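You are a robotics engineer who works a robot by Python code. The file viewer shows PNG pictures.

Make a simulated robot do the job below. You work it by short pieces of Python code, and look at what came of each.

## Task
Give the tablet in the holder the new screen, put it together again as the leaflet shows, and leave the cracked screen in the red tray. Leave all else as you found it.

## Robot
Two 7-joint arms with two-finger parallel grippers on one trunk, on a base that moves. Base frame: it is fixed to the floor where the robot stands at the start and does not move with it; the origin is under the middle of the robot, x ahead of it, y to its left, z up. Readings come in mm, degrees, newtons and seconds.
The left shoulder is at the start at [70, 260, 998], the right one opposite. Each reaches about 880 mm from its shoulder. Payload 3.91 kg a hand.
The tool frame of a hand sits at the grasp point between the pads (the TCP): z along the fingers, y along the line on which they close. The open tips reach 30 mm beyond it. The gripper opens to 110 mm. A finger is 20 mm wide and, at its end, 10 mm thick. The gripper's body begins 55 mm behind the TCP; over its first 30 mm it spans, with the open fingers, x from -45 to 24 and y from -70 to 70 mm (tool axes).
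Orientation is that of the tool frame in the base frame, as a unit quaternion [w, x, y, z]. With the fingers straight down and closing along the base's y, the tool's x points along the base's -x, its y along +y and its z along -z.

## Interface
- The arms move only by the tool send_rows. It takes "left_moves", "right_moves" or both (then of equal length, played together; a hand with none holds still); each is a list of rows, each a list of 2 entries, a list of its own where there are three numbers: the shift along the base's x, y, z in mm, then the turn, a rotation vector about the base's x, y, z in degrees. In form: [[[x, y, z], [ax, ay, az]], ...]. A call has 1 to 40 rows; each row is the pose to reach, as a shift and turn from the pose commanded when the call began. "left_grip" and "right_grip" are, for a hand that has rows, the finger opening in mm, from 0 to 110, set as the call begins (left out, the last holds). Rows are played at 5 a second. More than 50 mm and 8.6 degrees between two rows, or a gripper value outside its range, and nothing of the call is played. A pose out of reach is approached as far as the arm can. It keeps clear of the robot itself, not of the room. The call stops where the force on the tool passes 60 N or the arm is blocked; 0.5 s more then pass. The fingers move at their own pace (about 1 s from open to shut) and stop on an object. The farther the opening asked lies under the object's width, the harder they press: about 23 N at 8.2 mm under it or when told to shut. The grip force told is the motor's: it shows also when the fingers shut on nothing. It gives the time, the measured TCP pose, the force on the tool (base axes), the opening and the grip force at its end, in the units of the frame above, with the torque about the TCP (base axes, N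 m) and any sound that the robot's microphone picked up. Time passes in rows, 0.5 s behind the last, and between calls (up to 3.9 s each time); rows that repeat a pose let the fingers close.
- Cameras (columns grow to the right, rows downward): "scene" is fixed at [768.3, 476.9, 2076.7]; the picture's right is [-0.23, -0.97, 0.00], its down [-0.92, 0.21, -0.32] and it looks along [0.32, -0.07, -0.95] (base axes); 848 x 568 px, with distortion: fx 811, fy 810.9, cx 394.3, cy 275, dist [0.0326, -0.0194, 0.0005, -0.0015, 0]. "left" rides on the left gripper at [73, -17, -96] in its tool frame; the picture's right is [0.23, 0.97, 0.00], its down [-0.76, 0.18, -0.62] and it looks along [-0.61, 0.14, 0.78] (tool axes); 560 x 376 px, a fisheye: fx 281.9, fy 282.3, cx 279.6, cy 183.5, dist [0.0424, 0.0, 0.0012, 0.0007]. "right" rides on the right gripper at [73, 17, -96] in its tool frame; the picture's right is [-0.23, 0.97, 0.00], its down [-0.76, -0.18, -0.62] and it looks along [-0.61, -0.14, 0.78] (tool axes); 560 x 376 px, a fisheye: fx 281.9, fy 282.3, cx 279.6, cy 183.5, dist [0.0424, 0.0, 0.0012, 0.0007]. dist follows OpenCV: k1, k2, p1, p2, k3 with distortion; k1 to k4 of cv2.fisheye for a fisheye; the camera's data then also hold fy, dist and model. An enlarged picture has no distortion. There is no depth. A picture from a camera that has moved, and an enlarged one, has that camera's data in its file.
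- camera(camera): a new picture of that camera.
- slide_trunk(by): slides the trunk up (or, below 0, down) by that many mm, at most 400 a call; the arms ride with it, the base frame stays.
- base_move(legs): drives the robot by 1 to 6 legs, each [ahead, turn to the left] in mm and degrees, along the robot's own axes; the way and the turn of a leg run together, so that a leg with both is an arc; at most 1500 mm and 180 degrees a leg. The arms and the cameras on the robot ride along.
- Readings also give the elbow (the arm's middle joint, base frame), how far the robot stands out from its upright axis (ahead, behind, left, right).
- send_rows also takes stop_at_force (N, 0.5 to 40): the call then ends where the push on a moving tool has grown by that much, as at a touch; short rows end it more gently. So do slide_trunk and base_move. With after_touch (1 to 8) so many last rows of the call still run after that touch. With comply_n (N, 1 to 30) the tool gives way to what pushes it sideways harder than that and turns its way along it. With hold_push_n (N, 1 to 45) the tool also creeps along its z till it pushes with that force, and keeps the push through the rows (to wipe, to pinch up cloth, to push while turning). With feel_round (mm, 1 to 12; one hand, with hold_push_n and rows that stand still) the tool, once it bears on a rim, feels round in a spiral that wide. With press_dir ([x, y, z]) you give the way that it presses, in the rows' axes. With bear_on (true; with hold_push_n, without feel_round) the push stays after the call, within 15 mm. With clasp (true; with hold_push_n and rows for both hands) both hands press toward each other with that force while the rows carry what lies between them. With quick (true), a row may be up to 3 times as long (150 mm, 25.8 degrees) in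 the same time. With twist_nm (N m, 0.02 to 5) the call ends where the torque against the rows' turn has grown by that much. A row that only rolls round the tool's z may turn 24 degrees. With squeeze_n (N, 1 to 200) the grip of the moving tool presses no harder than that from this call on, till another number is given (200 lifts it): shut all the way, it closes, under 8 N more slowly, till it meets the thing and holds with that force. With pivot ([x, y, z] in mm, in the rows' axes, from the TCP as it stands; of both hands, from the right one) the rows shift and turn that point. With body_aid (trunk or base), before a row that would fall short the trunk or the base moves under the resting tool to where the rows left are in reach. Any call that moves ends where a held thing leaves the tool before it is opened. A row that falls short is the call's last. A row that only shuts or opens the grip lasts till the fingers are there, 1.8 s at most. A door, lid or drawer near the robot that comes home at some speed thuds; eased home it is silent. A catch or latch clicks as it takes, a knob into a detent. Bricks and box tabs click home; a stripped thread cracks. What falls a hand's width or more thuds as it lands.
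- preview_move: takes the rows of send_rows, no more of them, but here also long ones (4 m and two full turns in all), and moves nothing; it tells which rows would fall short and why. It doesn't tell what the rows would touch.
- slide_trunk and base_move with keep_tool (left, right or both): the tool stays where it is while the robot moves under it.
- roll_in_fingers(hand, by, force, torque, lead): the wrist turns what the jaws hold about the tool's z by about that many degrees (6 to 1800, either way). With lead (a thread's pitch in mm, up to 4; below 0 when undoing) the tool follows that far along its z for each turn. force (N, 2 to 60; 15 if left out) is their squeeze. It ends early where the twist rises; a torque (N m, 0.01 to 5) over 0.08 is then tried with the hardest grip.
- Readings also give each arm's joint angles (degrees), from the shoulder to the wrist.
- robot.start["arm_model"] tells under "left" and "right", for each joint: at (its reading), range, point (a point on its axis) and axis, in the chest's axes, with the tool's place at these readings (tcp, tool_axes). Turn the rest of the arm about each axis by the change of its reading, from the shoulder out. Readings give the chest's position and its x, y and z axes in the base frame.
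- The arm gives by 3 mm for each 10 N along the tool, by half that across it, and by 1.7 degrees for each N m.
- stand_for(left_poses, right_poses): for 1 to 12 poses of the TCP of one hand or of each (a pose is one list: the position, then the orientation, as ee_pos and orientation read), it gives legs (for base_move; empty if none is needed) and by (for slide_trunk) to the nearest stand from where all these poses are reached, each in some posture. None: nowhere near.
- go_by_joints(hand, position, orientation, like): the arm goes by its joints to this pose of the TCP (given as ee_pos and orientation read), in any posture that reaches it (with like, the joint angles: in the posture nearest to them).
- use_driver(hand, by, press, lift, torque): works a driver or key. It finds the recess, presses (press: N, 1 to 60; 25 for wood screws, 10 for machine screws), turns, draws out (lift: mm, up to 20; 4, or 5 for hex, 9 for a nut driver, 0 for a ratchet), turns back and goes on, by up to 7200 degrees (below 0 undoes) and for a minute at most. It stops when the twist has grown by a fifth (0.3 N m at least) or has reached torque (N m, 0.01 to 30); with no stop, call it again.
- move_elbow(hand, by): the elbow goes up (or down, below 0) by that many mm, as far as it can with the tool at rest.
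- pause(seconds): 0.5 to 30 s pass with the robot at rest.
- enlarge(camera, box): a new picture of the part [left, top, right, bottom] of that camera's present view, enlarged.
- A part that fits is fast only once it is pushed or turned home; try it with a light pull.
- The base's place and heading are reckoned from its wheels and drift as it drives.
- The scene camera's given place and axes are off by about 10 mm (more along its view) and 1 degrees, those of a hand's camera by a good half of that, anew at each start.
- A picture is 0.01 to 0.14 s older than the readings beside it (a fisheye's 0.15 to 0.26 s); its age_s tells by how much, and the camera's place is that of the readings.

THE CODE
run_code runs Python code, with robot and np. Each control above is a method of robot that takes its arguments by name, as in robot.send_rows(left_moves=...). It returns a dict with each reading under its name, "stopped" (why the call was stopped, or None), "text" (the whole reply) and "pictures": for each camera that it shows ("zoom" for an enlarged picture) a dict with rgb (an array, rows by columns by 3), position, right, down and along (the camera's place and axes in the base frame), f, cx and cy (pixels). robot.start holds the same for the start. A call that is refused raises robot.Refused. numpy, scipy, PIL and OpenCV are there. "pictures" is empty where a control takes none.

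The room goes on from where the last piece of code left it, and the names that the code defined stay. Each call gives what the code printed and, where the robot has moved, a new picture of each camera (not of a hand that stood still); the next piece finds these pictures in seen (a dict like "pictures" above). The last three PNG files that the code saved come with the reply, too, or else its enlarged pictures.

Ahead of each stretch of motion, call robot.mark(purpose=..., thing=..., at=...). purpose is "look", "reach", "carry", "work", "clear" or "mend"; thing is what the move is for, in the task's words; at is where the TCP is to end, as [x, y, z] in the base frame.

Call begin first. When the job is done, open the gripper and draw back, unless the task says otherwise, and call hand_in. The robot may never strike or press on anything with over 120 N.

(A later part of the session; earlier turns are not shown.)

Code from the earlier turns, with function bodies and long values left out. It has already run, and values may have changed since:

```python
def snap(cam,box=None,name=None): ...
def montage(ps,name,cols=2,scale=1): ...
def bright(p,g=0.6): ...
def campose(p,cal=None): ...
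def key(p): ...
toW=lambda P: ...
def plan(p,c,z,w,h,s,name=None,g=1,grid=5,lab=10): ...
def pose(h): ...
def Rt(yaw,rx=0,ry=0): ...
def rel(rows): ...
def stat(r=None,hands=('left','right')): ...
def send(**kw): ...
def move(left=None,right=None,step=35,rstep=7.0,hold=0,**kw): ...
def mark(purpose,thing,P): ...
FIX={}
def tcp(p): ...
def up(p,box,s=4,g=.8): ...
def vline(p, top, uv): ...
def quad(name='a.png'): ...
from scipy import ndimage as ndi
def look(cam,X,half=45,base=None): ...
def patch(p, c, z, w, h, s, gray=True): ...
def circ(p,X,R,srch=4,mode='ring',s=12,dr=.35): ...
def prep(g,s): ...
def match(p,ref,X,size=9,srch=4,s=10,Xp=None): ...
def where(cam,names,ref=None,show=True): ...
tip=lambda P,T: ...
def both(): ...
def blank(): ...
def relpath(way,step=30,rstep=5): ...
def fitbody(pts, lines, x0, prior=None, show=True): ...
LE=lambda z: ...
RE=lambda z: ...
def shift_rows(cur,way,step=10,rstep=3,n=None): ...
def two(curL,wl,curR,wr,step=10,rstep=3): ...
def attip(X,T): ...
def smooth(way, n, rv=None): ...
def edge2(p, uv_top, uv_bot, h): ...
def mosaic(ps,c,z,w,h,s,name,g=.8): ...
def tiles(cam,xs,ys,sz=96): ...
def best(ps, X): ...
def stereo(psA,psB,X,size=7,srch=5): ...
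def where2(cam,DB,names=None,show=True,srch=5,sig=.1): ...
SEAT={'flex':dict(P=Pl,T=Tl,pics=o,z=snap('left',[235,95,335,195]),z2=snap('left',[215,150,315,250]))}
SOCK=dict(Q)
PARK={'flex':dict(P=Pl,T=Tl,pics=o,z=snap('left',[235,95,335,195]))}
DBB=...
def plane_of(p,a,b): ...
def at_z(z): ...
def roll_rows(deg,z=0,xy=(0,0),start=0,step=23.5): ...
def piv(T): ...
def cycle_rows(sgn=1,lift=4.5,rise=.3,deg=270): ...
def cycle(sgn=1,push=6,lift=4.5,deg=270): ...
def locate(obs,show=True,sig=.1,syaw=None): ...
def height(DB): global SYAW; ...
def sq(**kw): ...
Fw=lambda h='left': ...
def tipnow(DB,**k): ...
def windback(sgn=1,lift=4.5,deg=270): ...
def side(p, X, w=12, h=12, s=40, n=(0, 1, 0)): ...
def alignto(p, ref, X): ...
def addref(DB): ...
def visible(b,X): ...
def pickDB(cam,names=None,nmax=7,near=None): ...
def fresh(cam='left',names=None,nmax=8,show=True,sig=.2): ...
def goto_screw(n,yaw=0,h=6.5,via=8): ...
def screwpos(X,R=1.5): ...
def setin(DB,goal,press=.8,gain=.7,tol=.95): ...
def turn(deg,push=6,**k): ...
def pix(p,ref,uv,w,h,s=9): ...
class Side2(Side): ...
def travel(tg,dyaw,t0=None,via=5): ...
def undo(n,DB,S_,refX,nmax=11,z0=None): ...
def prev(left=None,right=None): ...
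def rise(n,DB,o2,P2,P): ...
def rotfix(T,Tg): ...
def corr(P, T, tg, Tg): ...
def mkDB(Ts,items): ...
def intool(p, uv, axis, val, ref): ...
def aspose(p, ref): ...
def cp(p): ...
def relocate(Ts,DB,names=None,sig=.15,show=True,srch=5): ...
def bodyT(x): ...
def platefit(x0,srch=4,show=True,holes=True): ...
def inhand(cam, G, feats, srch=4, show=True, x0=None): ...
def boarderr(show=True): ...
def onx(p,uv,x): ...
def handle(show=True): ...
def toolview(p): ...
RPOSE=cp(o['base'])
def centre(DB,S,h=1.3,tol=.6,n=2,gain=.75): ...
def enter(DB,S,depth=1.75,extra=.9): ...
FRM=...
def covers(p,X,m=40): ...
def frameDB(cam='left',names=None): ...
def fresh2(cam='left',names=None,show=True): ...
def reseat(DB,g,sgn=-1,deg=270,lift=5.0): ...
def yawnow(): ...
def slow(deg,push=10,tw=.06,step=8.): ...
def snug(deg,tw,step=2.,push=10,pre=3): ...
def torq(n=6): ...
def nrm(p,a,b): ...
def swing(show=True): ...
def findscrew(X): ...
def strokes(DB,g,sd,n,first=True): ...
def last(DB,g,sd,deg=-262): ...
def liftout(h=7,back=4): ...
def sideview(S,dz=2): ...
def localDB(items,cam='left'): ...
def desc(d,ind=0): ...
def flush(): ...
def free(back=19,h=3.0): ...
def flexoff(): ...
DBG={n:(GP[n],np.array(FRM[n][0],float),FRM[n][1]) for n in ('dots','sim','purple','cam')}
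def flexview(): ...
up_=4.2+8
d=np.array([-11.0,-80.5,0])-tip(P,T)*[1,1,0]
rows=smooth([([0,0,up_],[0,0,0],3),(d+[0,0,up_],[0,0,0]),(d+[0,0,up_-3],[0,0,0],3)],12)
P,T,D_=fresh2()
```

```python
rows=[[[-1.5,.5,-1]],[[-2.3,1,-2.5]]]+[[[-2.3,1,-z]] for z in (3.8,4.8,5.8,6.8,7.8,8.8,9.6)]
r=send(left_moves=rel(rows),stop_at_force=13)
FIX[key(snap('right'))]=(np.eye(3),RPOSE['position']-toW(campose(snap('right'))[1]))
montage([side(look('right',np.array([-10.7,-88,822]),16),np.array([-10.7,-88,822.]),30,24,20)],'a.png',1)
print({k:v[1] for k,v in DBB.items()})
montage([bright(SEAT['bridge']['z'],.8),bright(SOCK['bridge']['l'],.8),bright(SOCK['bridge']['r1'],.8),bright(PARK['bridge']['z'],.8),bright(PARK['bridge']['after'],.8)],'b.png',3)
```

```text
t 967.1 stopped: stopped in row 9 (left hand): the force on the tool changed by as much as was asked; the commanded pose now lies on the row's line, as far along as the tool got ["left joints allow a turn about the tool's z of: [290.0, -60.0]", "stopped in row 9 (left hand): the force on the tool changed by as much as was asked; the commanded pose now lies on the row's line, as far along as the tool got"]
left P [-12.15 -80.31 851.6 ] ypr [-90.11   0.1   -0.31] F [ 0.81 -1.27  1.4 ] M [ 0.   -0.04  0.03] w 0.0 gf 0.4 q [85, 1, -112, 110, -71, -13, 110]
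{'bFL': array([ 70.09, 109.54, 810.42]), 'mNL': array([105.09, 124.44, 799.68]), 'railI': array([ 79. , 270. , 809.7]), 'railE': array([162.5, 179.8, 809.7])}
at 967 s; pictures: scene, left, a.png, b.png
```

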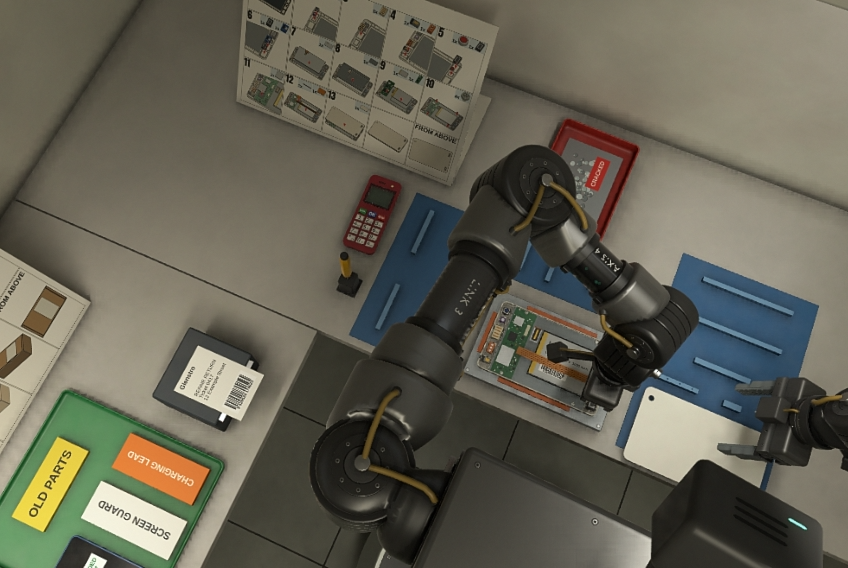

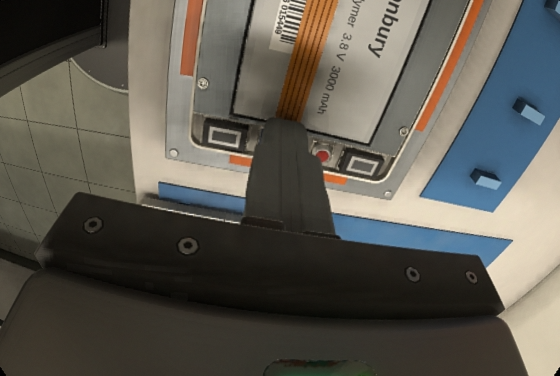

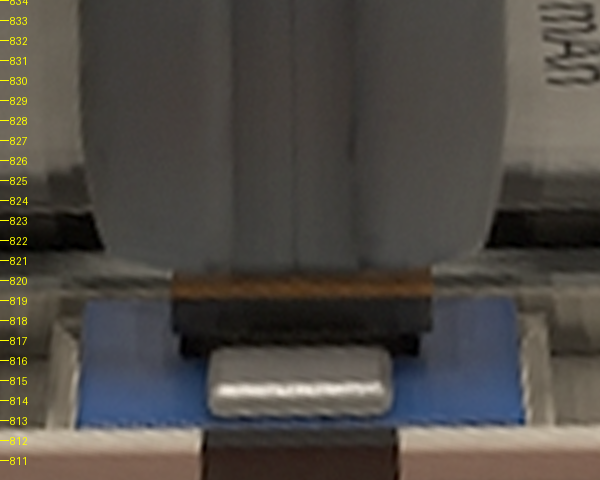

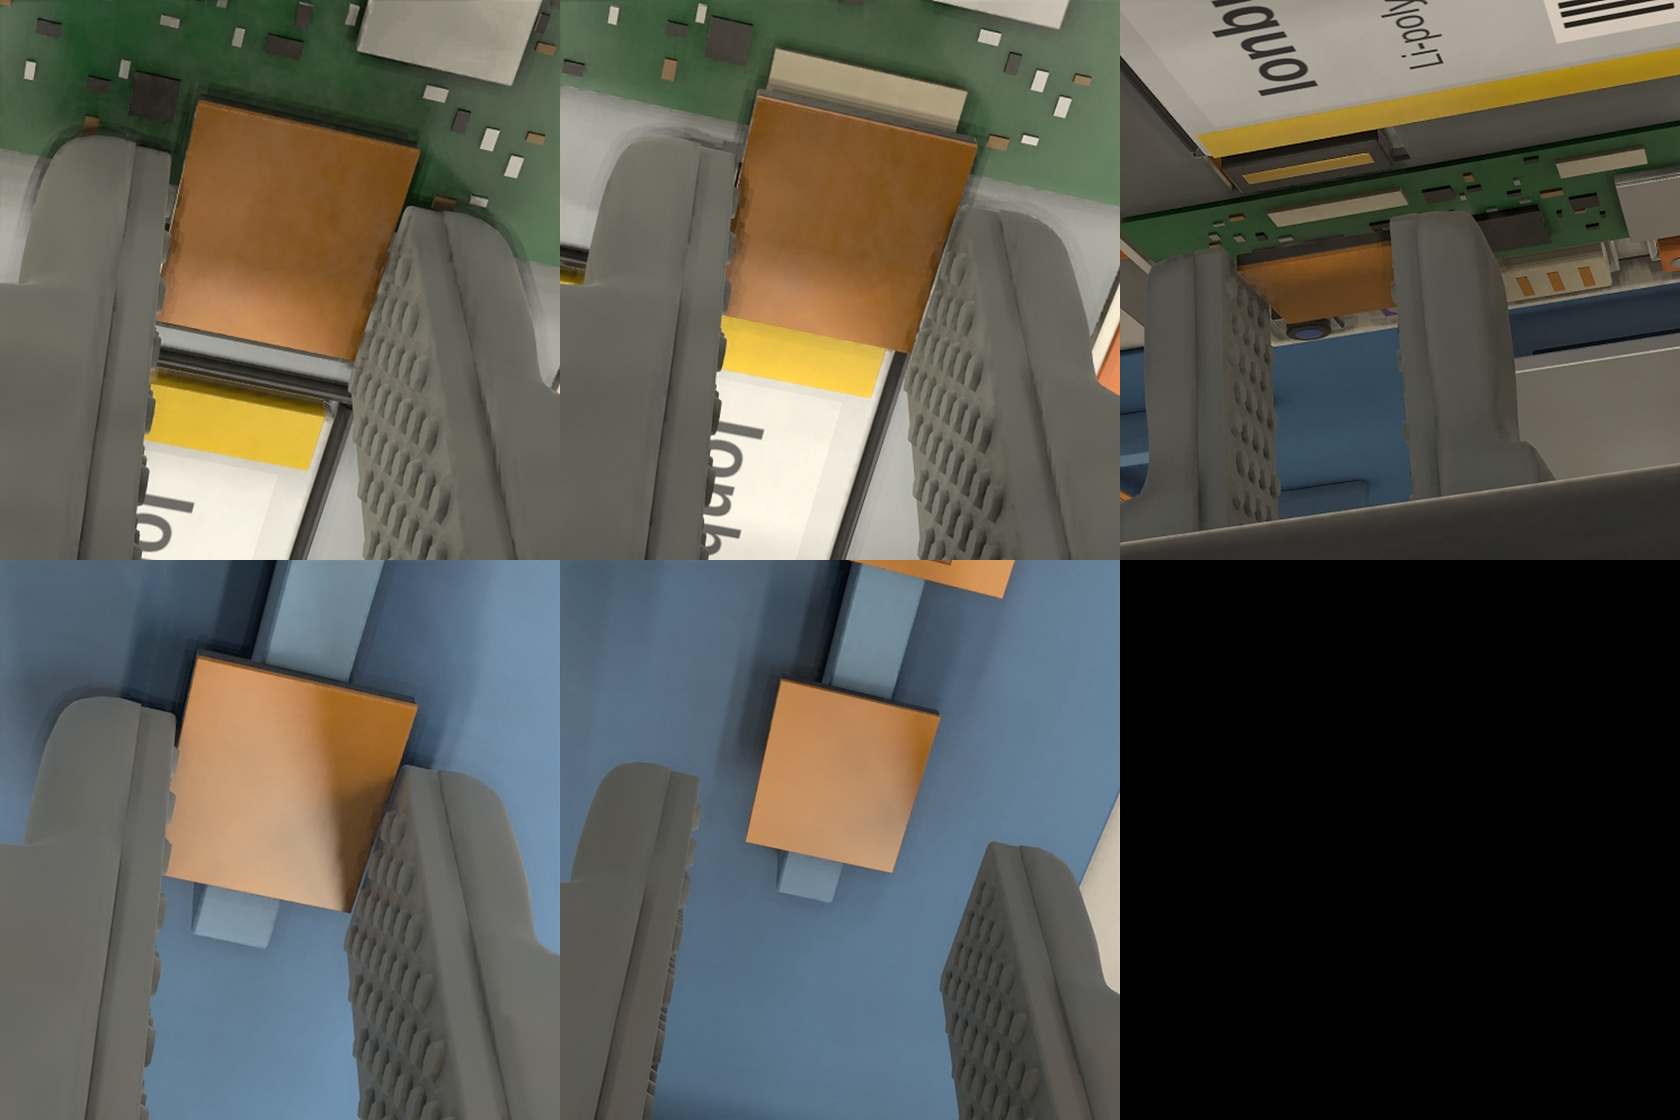

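```python
Tg=Rt(180.2);Pg=attip([92.3,179.5,825],Tg)[0]
mark('reach','bridge cable',Pg-[0,0,14])
P,T=pose('left')
sq(left_moves=rel([[[0,0,2.5]],[[0,0,6]]]))
P,T=pose('left')
move(left=[(P+[4,12,14],Rt(266),14),(Pg+[-8,-20,10],Rt(186)),(Pg,Tg,12)],step=34,rstep=8,hold=2,left_grip=31)
P,T,o=where2('left',DBB)
pz=look('left',np.array([97.5,179.8,813]),45)
montage([plan(pz,(97.5,179.8),813,32,32,18,None,.8,1,5),plan(PARK['bridge']['after'],(97.5,179.8),813,32,32,18,None,.8,1,5),plan(SEAT['bridge']['z'],(26,38.7),819.6,32,32,18,None,.8,1,5)],'a.png',3)
```

```text
t 971.4 stopped: None ["left joints allow a turn about the tool's z of: [150.0, -200.0]"]
left P [ 96.27 180.27 854.9 ] ypr [-179.85    0.22    0.07] F [-0.54 -0.28 -0.1 ] M [ 0.02 -0.02  0.01] w 30.8 gf 0.0 q [93, 37, -125, 105, -58, -6, -22]
left TCP [ 95.85 180.88 853.92] ypr [-179.8     0.18    0.11] tip [ 95.79 180.97 823.92] corr [-0.01  0.    0.02  0.38 -0.46 -0.06] res [0.03 0.03 0.01]
  ncc {'bFL': 0.97, 'mNL': 0.99, 'railI': 0.99}
at 971 s; pictures: scene, left, a.png
```

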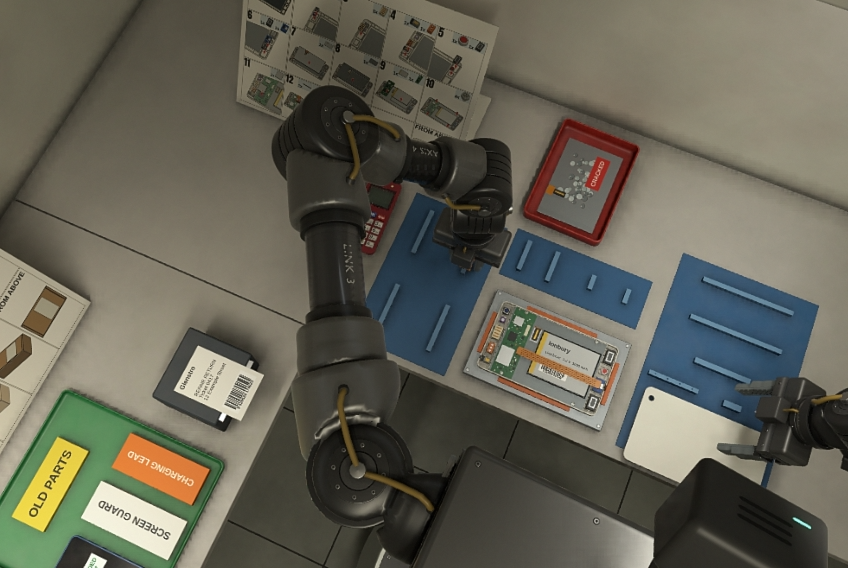

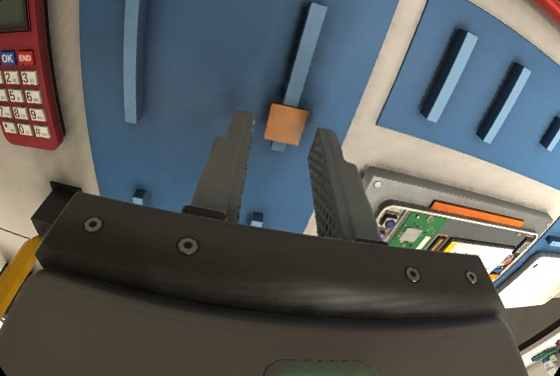

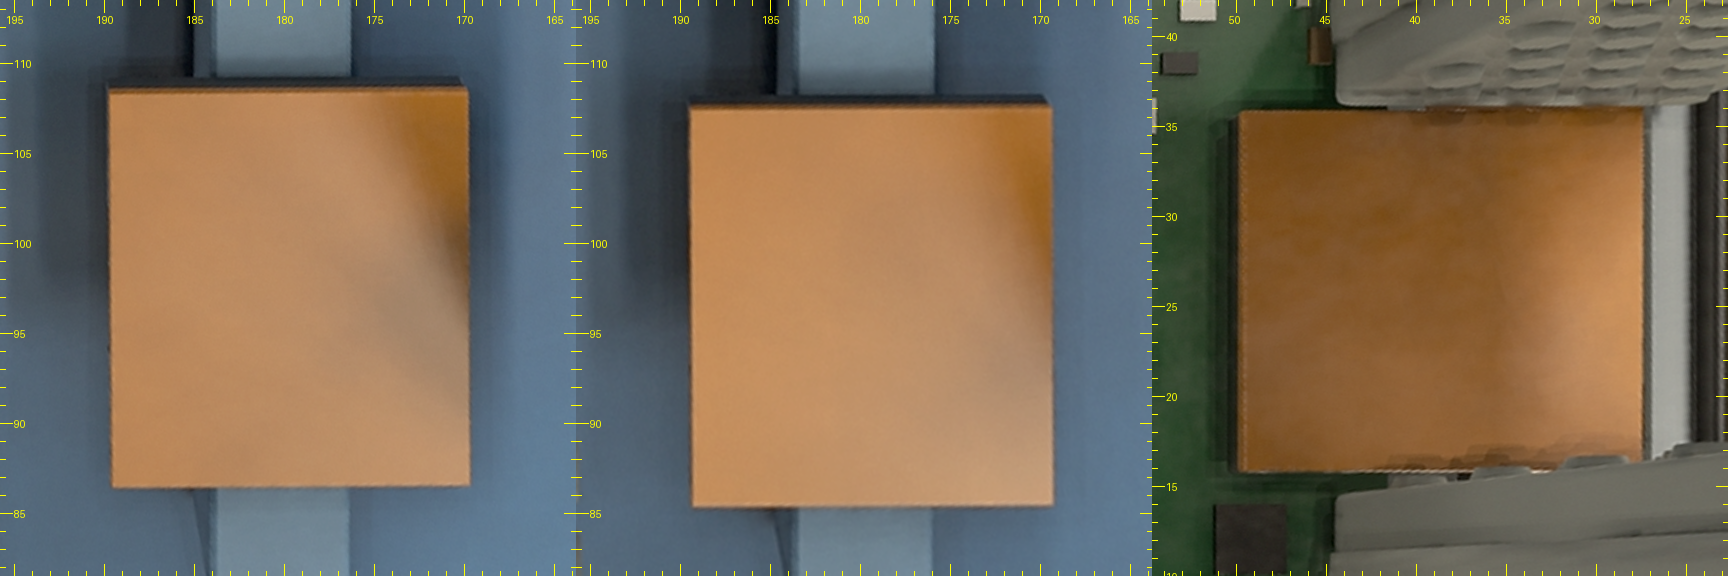

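```python
def edges(p,c,z,hw,hh,s=20,srch=1.5,frac=.7):
    # outline of an orange plate in plan: c centre (x,y), half sizes in y and x
    im=plan(p,c,z,2*hw+8,2*hh+8,s,None,1,0).astype(float);H,Wd=im.shape[:2];o=ndi.gaussian_filter(im[...,0]-im[...,2],1.0);out={}
    def scan(a,u0):
        g=np.abs(np.gradient(a));lo=int(u0-srch*s);k=lo+g[lo:int(u0+srch*s)].argmax();w=g[k-2:k+3];return (w*np.arange(k-2,k+3)).sum()/w.sum()
    for nm,sg in (('left',-1),('right',1)):
        v=np.linspace(H/2-hh*s*frac,H/2+hh*s*frac,15).astype(int);u=[scan(o[r-3:r+4].mean(0),Wd/2+sg*hw*s) for r in v]
        xs=c[0]-(v+.5-H/2)/s;ys=c[1]-(np.array(u)+.5-Wd/2)/s;k=np.polyfit(xs-c[0],ys,1);out[nm]=(round(k[1],2),round(np.degrees(k[0]),2),round(np.std(ys-np.polyval(k,xs-c[0])),2))
    for nm,sg in (('far',-1),('near',1)):
        u=np.linspace(Wd/2-hw*s*frac,Wd/2+hw*s*frac,15).astype(int);v=[scan(o[:,r-3:r+4].mean(1),H/2+sg*hh*s) for r in u]
        ys=c[1]-(u+.5-Wd/2)/s;xs=c[0]-(np.array(v)+.5-H/2)/s;k=np.polyfit(ys-c[1],xs,1);out[nm]=(round(k[1],2),round(-np.degrees(k[0]),2),round(np.std(xs-np.polyval(k,ys-c[1])),2))
    return {k:tuple(float(x) for x in v) for k,v in out.items()}
PB0=pz
print('now',edges(pz,(97.5,179.7),813,10,11))
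print('seat',edges(SEAT['bridge']['z'],(25.9,38.6),819.6,11,10))
pr=look('right',np.array([97.5,175,812]),12)
FIX[key(pr)]=(np.eye(3),RPOSE['position']-toW(campose(snap('right'))[1]))
montage([side(pr,np.array([97.5,170,811.5]),36,20,16),bright(pr,.8)],'a.png',2)
```

```text
now {'left': (189.7, 0.28, 0.01), 'right': (169.72, 0.44, 0.01), 'far': (108.59, 0.29, 0.02), 'near': (86.44, 0.35, 0.01)}
seat {'left': (49.88, -0.4, 0.02), 'right': (27.43, -0.06, 0.01), 'far': (35.99, 1.23, 0.08), 'near': (15.95, 2.02, 0.18)}
at 971 s; pictures: a.png
```

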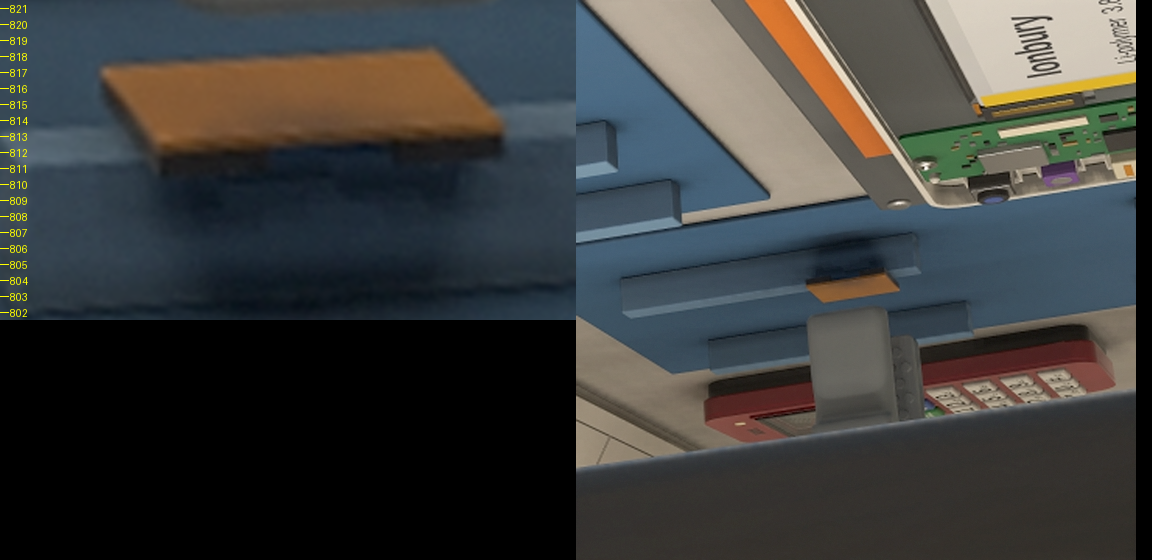

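```python
tg=np.array([91.7,179.8,810.4]);Tg=Rt(180.35)
d,rv=corr(P,T,tg,Tg);print(d,rv)
sq(left_moves=smooth([(d*[1,1,.45],rv),(d,rv)],5)+rel([[d,rv]]),left_grip=27)
P,T,o=where2('left',DBB);print(tip(P,T)-tg)
pz=look('left',np.array([97,179.8,812]),45)
for z in (811.5,812,812.5): print(z,edges(PB0,(97,179.8),z,10,11),'\n     ',edges(pz,(97,179.8),z,10,11))
montage([plan(pz,(97,179.8),812,36,36,16,None,.8,1,5)],'a.png',1)
```

```text
[ -4.15  -1.08 -13.52] [-0.18 -0.11  0.15]
left TCP [ 90.99 178.78 841.6 ] ypr [-179.75    0.23    0.17] tip [ 90.9 178.9 811.6] corr [-0.    0.01 -0.02 -1.07  0.86  2.35] res [0.04 0.04 0.  ]
  ncc {'bFL': 0.97, 'mNL': 0.99, 'railI': 0.99}
[-0.8 -0.9  1.2]
811.5 {'left': (189.6, 0.27, 0.01), 'right': (169.41, 0.28, 0.01), 'far': (107.98, 0.17, 0.02), 'near': (85.6, 0.29, 0.01)} 
      {'left': (189.54, 0.47, 0.01), 'right': (169.36, 0.3, 0.01), 'far': (108.01, 0.15, 0.02), 'near': (85.59, 0.31, 0.01)}
812 {'left': (189.63, 0.36, 0.01), 'right': (169.51, 0.37, 0.01), 'far': (108.18, 0.23, 0.02), 'near': (85.87, 0.35, 0.01)} 
      {'left': (189.56, 0.47, 0.01), 'right': (169.47, 0.33, 0.01), 'far': (108.22, 0.16, 0.02), 'near': (85.88, 0.38, 0.01)}
812.5 {'left': (189.66, 0.35, 0.01), 'right': (169.62, 0.41, 0.01), 'far': (108.39, 0.26, 0.01), 'near': (86.16, 0.28, 0.01)} 
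      {'left': (189.59, 0.53, 0.01), 'right': (169.57, 0.36, 0.01), 'far': (108.42, 0.17, 0.02), 'near': (86.17, 0.3, 0.01)}
at 973 s; pictures: scene, left, a.png
```

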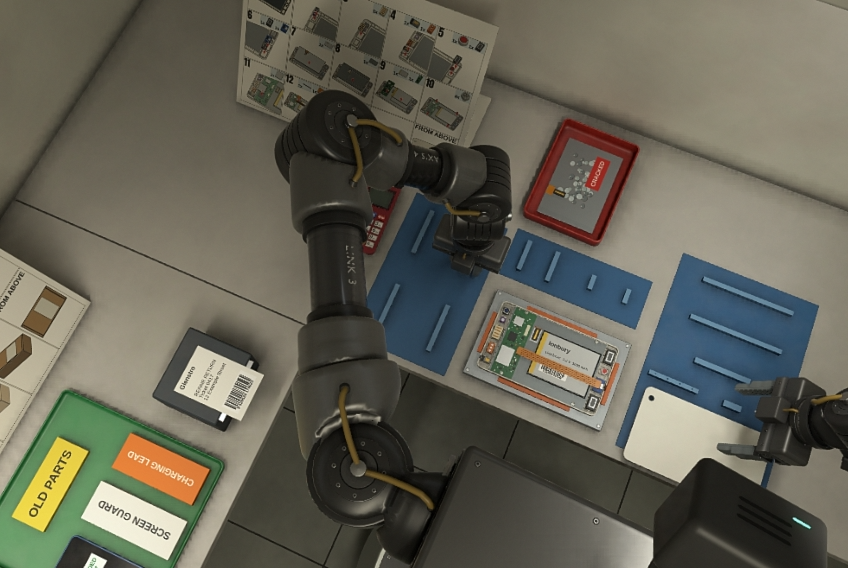

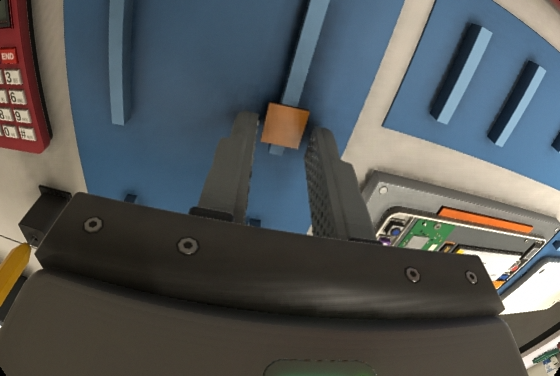

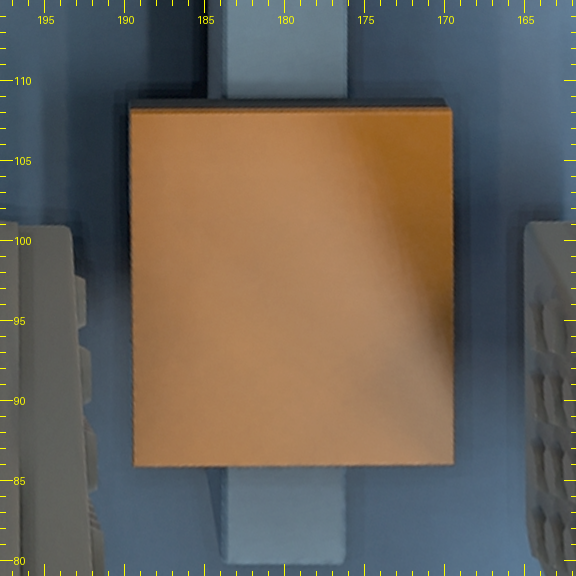

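```python
tg=np.array([91.8,179.52,810.4]);d,rv=corr(P,T,tg,Tg);d*=[.75,.75,.9]
sq(left_moves=rel([[d*.7,rv],[d,rv],[d,rv]]),left_grip=23.5)
P,T,o=where2('left',DBB);print(tip(P,T)-tg,Fw())
```

```text
left TCP [ 91.11 179.18 840.04] ypr [-179.29   -0.28    0.01] tip [ 91.1  179.04 810.04] corr [ 0.04 -0.    0.06 -0.58 -1.07  1.74] res [0.06 0.06 0.06]
  ncc {'bFL': 0.96, 'mNL': 0.99, 'railI': 0.98}
[-0.7  -0.48 -0.36] [0.86 0.01 0.7 ]
at 973 s; pictures: scene, left, 4260_zoom.png, 4261_zoom.png, 4262_zoom.png
```

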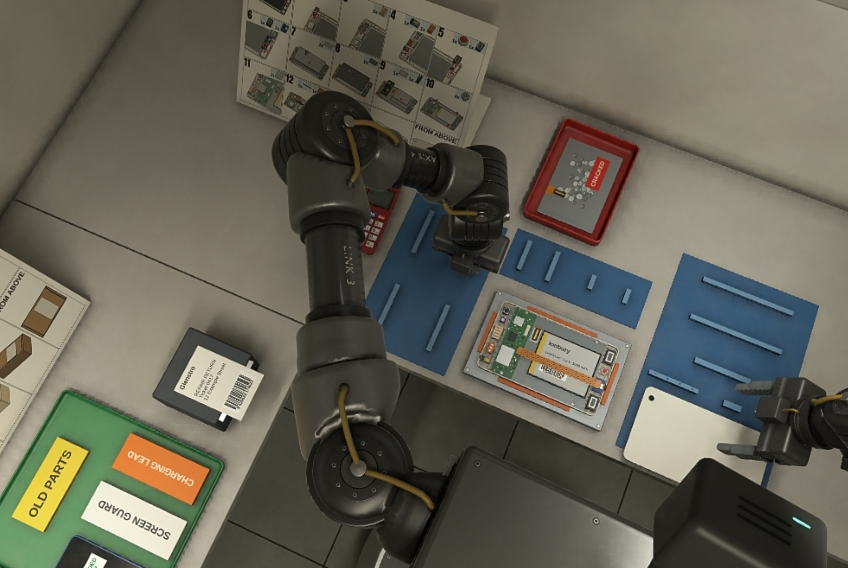

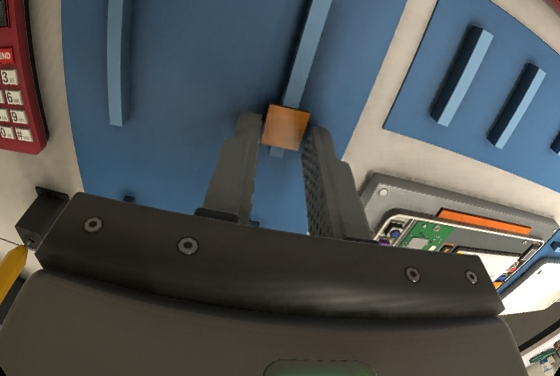

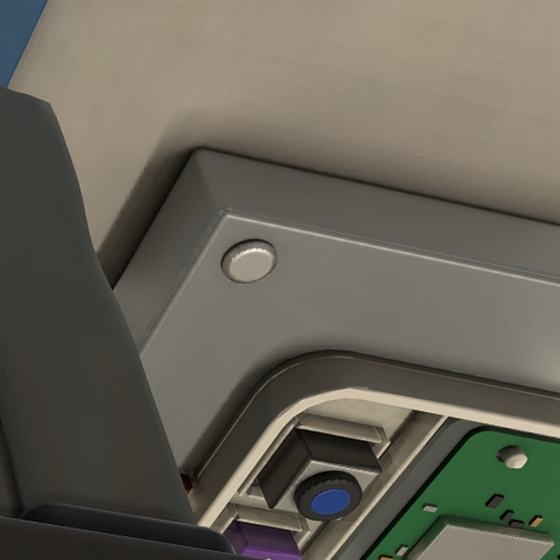

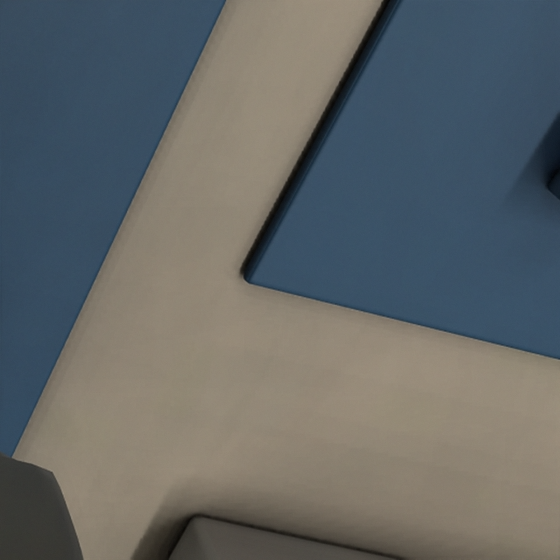

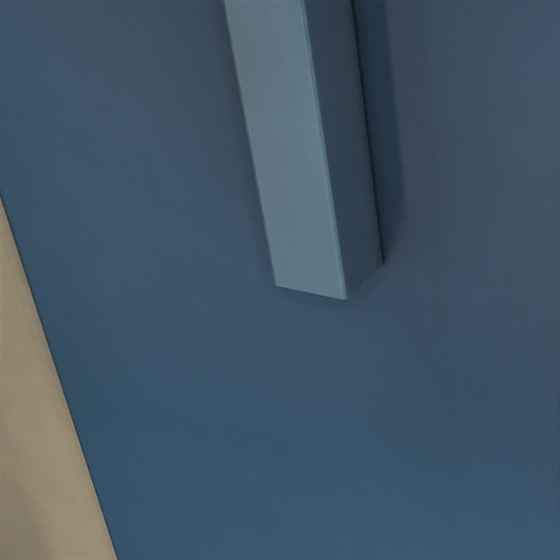

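```python
sq(left_moves=rel([[[.1,.2,.25]]]*7),left_grip=0,squeeze_n=10)
stat(hands=('left',))
P,T,o=where2('left',DBB)
pz=look('left',np.array([97,179.5,812]),45);e=edges(pz,(97,179.5),812,10,11);print(e)
GB=pz;tB0=tip(P,T);TB0=T
montage([plan(pz,(97,179.8),812,36,36,16,None,.8,1,5)],'a.png',1)
```

```text
left P [ 88.93 179.45 840.9 ] ypr [-179.24   -0.22   -0.07] F [0.68 0.25 0.  ] M [ 0.02 -0.01 -0.02] w 19.8 gf 8.5 q [91, 37, -125, 105, -56, -8, -22]
left TCP [ 91.06 179.96 839.71] ypr [-179.21   -0.27   -0.15] tip [ 91.14 179.82 809.71] corr [-0.04 -0.01 -0.06  1.08 -0.21  0.01] res [0.05 0.02 0.04]
  ncc {'bFL': 0.97, 'mNL': 0.99, 'railI': 0.98}
{'left': (189.7, 5.05, 0.19), 'right': (169.93, 0.81, 0.06), 'far': (107.89, 1.2, 0.02), 'near': (85.55, 1.26, 0.01)}
at 975 s; pictures: scene, left, a.png
```

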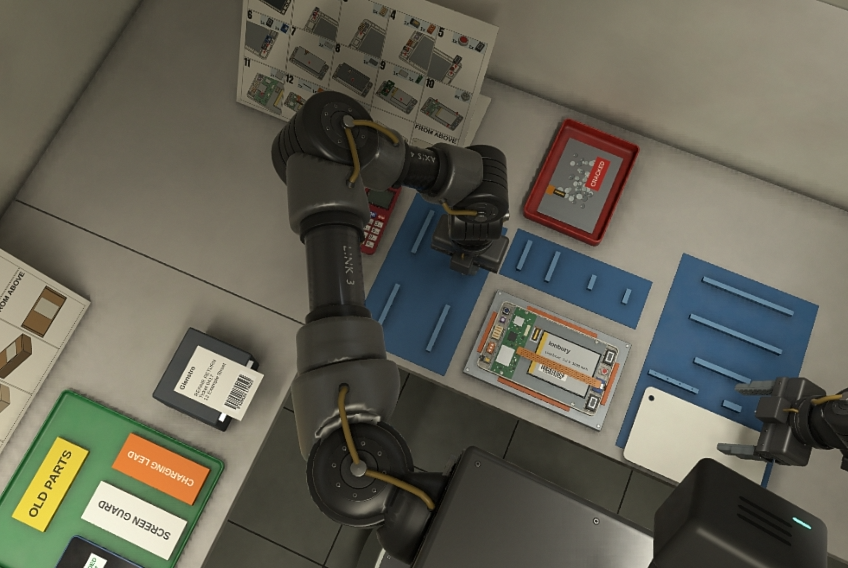

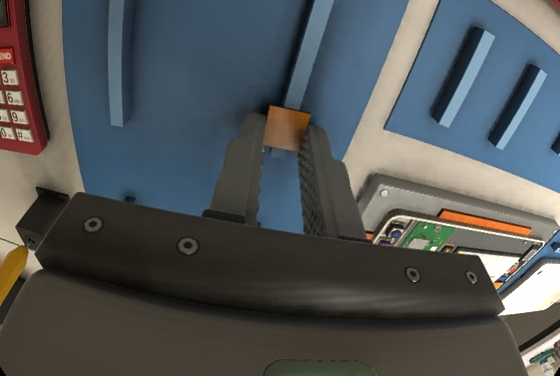

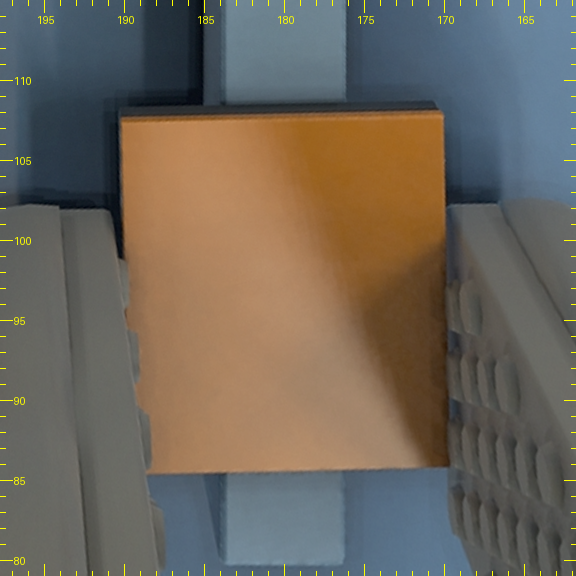

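```python
Tg=Rt(-90.3);Pg=attip([50,42,832],Tg)[0]
mark('carry','bridge cable',[26,33.3,848])
P,T=pose('left')
move(left=[(P+[0,0,10],T,6),(P+[-3,-12,24],Rt(190),16),(Pg+[3,10,2],Rt(265)),(Pg,Tg,10)],step=30,rstep=8,hold=2)
GB_=SEAT['bridge']['pics']
DBG2={n:(GB_[n],np.array(FRM[n][0],float),FRM[n][1]) for n in ('dots','sim','purple','cam')}
P,T,o=where2('left',DBG2,sig=.15)
ps=look('left',np.array([26,39,817.5]),45);PS0=ps
montage([plan(ps,(26,39),817.7,36,36,18,None,.8,1,5),plan(SOCK['bridge']['l'],(26,39),817.7,36,36,18,None,.8,1,5)],'a.png',2)
print(edges(aspose(snap('left',[240,80,335,175]),GB),(97,179.5),812,10,11))
```

```text
t 978.9 stopped: None ["left joints allow a turn about the tool's z of: [270.0, -80.0]"]
left P [ 52.72  42.18 862.  ] ypr [-90.78   0.2   -0.1 ] F [-0.46 -0.22  0.  ] M [ 0.01 -0.    0.01] w 19.8 gf 9.0 q [86, 21, -112, 110, -69, -12, 89]
left TCP [ 52.03  41.81 860.35] ypr [-90.55   0.14  -0.06] tip [ 52.06  41.89 830.35] corr [ 0.01  0.03  0.1  -1.91  1.25 -1.58] res [0.23 0.3  0.25 0.26]
  ncc {'dots': 0.97, 'sim': 0.9, 'purple': 0.88, 'cam': 0.84}
{'left': (189.7, 5.32, 0.19), 'right': (169.91, 0.25, 0.08), 'far': (107.92, 1.11, 0.01), 'near': (85.56, 0.94, 0.06)}
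at 979 s; pictures: scene, left, a.png
```

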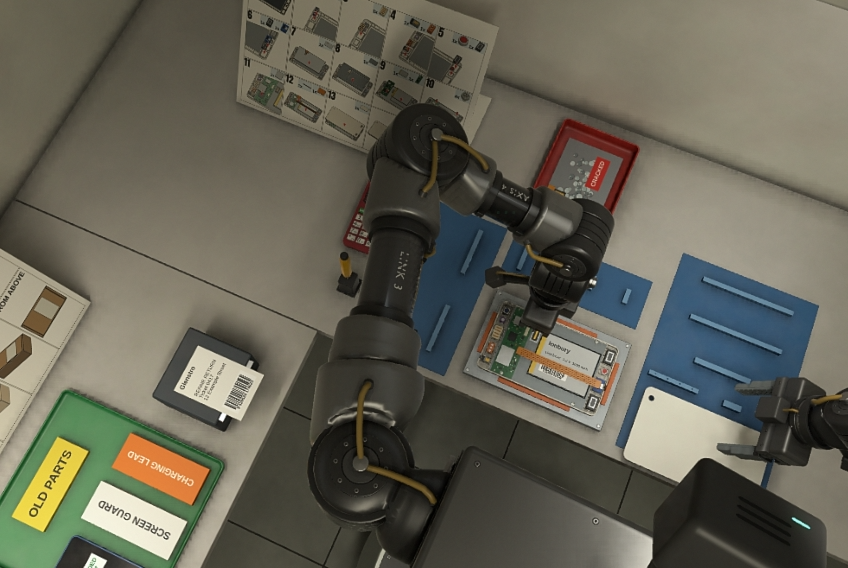

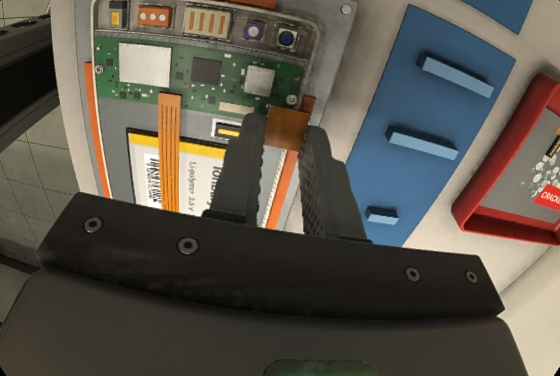

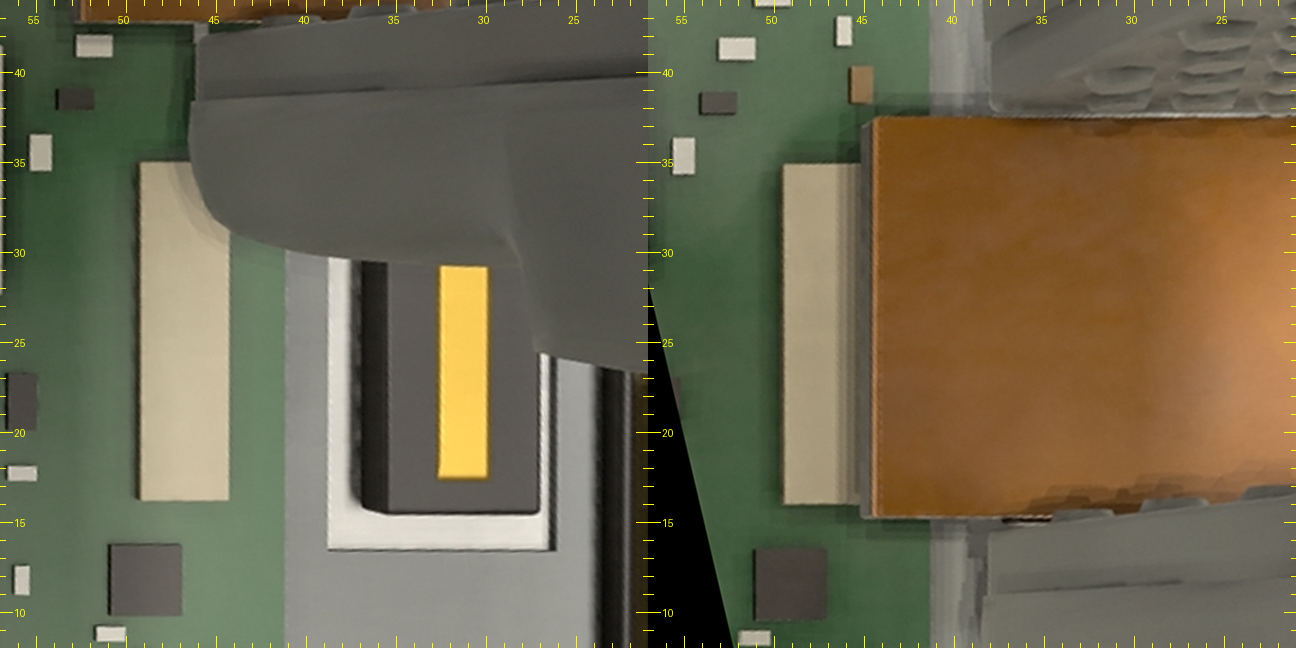

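```python
tg=np.array([25.93,33.2,821.0]);Tg=Rt(-90.35)
d,rv=corr(P,T,tg,Tg);print(d,rv)
sq(left_moves=smooth([(d*[.9,.9,.35],rv),(d*[1,1,.6],rv,2),(d,rv,2)],7)+rel([[d,rv]]))
def bview():
    FIX[key(snap('right'))]=(np.eye(3),RPOSE['position']-toW(campose(snap('right'))[1]))
    a=side(look('right',np.array([26,28,819]),16),np.array([26,28,820.]),32,18,18)
    P,T,o=where2('left',DBG2,sig=.15)
    pz=look('left',np.array([26,39,820]),45)
    montage([a,plan(pz,(26,39),tip(P,T)[2]+2.25,32,32,18,None,.8,1,5)],'a.png',2);print(tip(P,T)-[25.93,33.2,817.6],Fw());return P,T
P,T=bview()
```

```text
[-26.1   -8.61  -9.35] [-0.14  0.06  0.2 ]
left TCP [ 24.79  32.93 851.62] ypr [-90.03   0.19  -0.13] tip [ 24.86  33.03 821.62] corr [-0.    0.02  0.14 -1.92 -0.01  2.02] res [0.34 0.27 0.27 0.28]
  ncc {'dots': 0.98, 'sim': 0.96, 'purple': 0.96, 'cam': 0.97}
[-1.07 -0.17  4.02] [-0.23  1.32 -0.2 ]
at 981 s; pictures: scene, left, a.png
```

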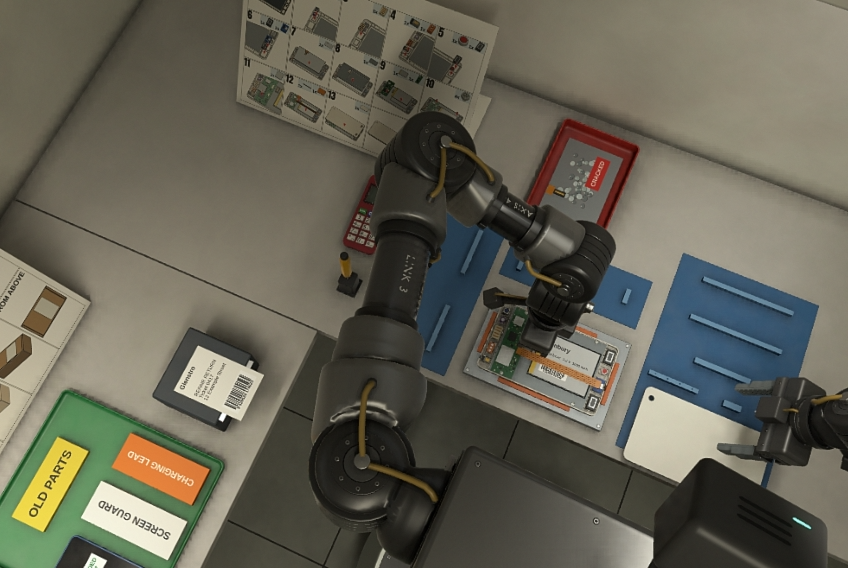

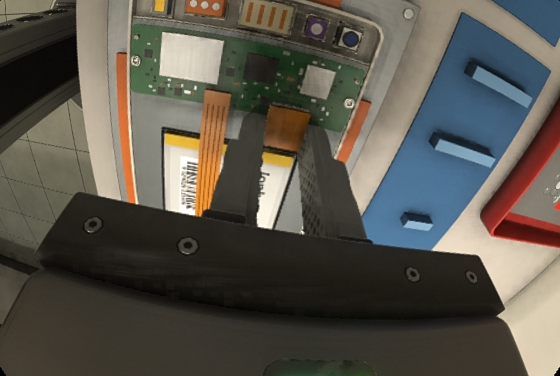

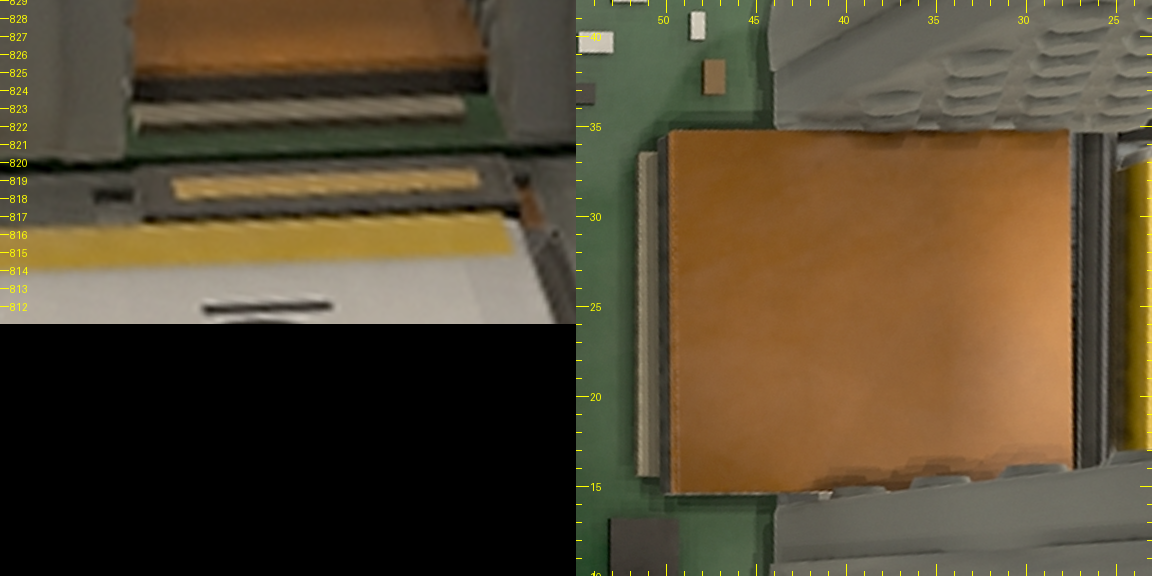

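```python
tg=np.array([25.93,33.2,819.2]);d,rv=corr(P,T,tg,Tg);d[:2]*=.75
sq(left_moves=rel([[d*[.8,.8,.4],rv],[d*[1,1,.8],rv],[d,rv],[d,rv]]))
P,T=bview()
```

```text
left TCP [ 25.8   32.97 849.54] ypr [-90.48  -0.5    0.16] tip [ 25.71  32.71 819.55] corr [-0.    0.03  0.13 -1.89 -0.32  2.15] res [0.34 0.28 0.26 0.27]
  ncc {'dots': 0.98, 'sim': 0.95, 'purple': 0.96, 'cam': 0.96}
[-0.22 -0.49  1.95] [-0.44 -0.58  0.4 ]
at 982 s; pictures: scene, a.png
```

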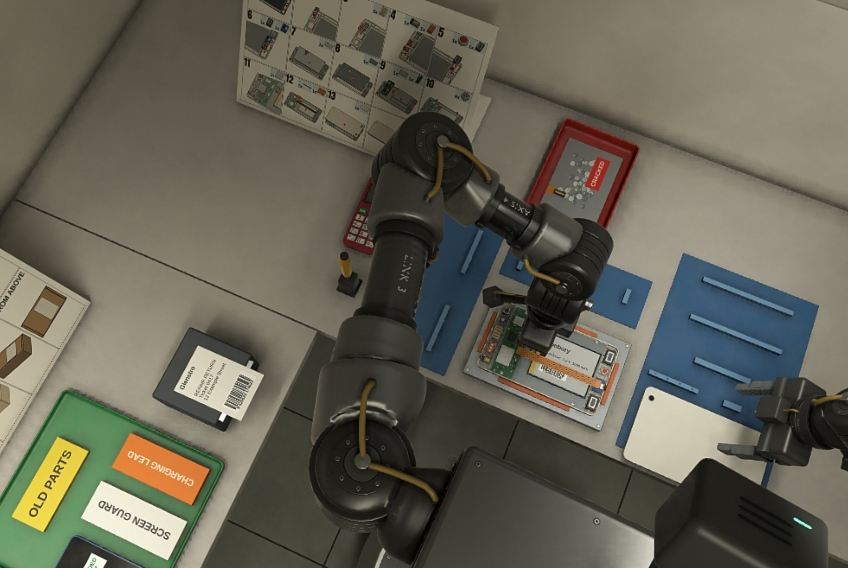

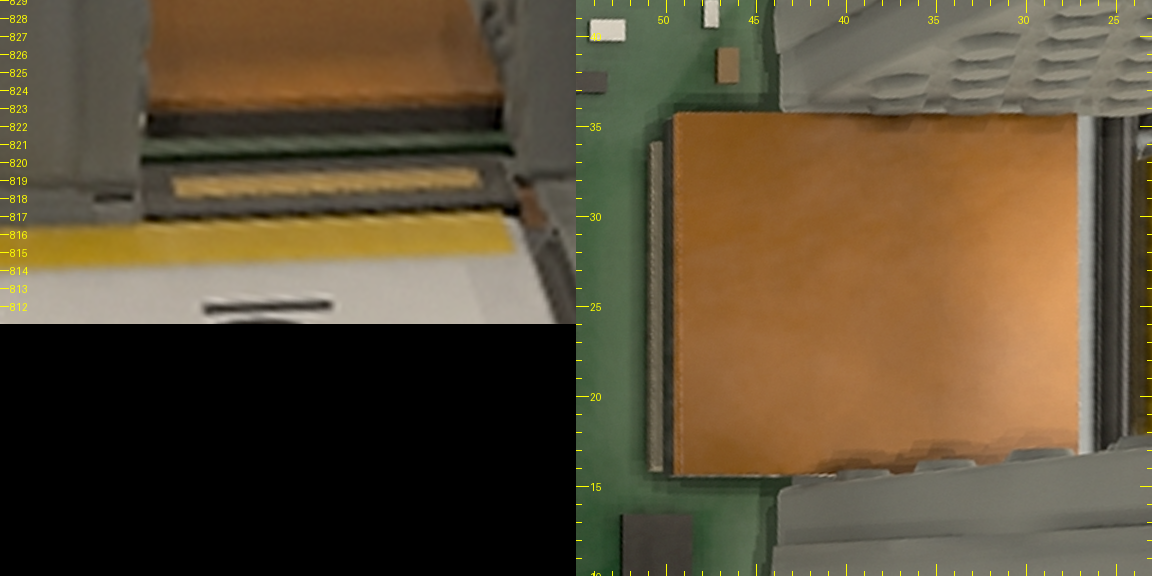

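```python
d=np.array([.15,.35,-2.0]);rv=np.array([.35,-.1,.1])
sq(left_moves=rel([[d*[.8,.8,.4],rv],[d*[1,1,.8],rv],[d,rv],[d,rv]]))
P,T=bview()
```

```text
left TCP [ 26.    33.33 847.92] ypr [-90.56   0.19  -0.02] tip [ 26.01  33.43 817.92] corr [ 0.    0.02  0.14 -1.32  0.69  0.45] res [0.33 0.26 0.26 0.3 ]
  ncc {'dots': 0.98, 'sim': 0.96, 'purple': 0.96, 'cam': 0.96}
[0.08 0.23 0.32] [0.2 0.4 4.2]
at 982 s; pictures: scene, a.png
```

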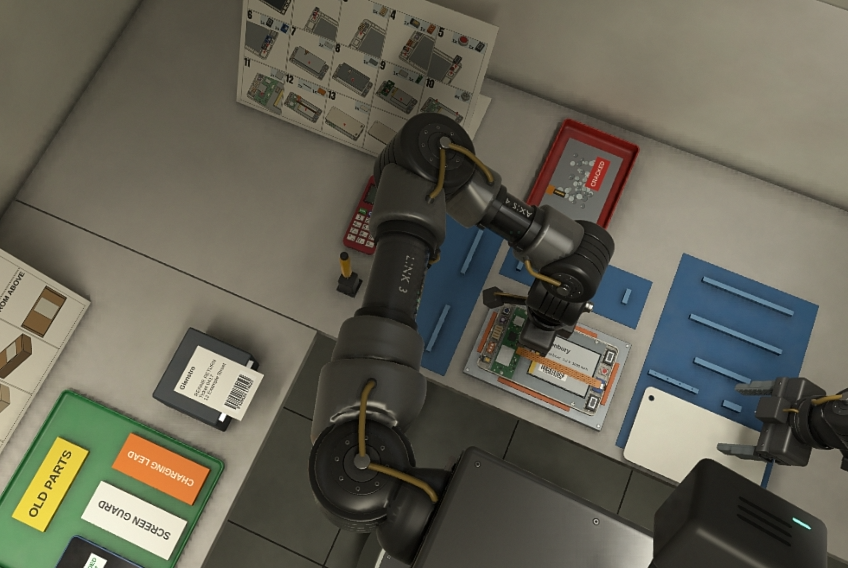

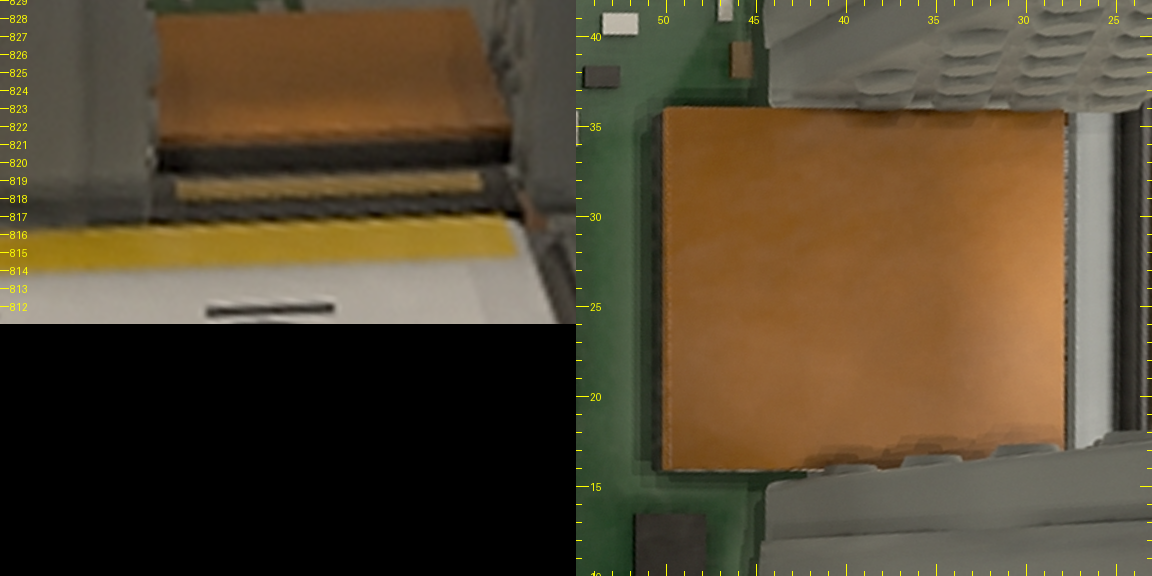

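```python
sq(left_moves=rel([[[0,-.1,1.2]],[[-.05,-.5,1.5]],[[-.05,-.55,1.3]],[[-.05,-.55,1.2]]]))
P,T=bview()
```

```text
left TCP [ 25.48  33.16 849.18] ypr [-90.59   0.11  -0.23] tip [ 25.6   33.22 819.18] corr [-0.    0.03  0.17 -1.55 -0.5   0.05] res [0.4  0.3  0.29 0.36]
  ncc {'dots': 0.98, 'sim': 0.94, 'purple': 0.96, 'cam': 0.96}
[-0.33  0.02  1.58] [ 0.03 -0.72 -0.5 ]
at 983 s; pictures: scene, a.png
```

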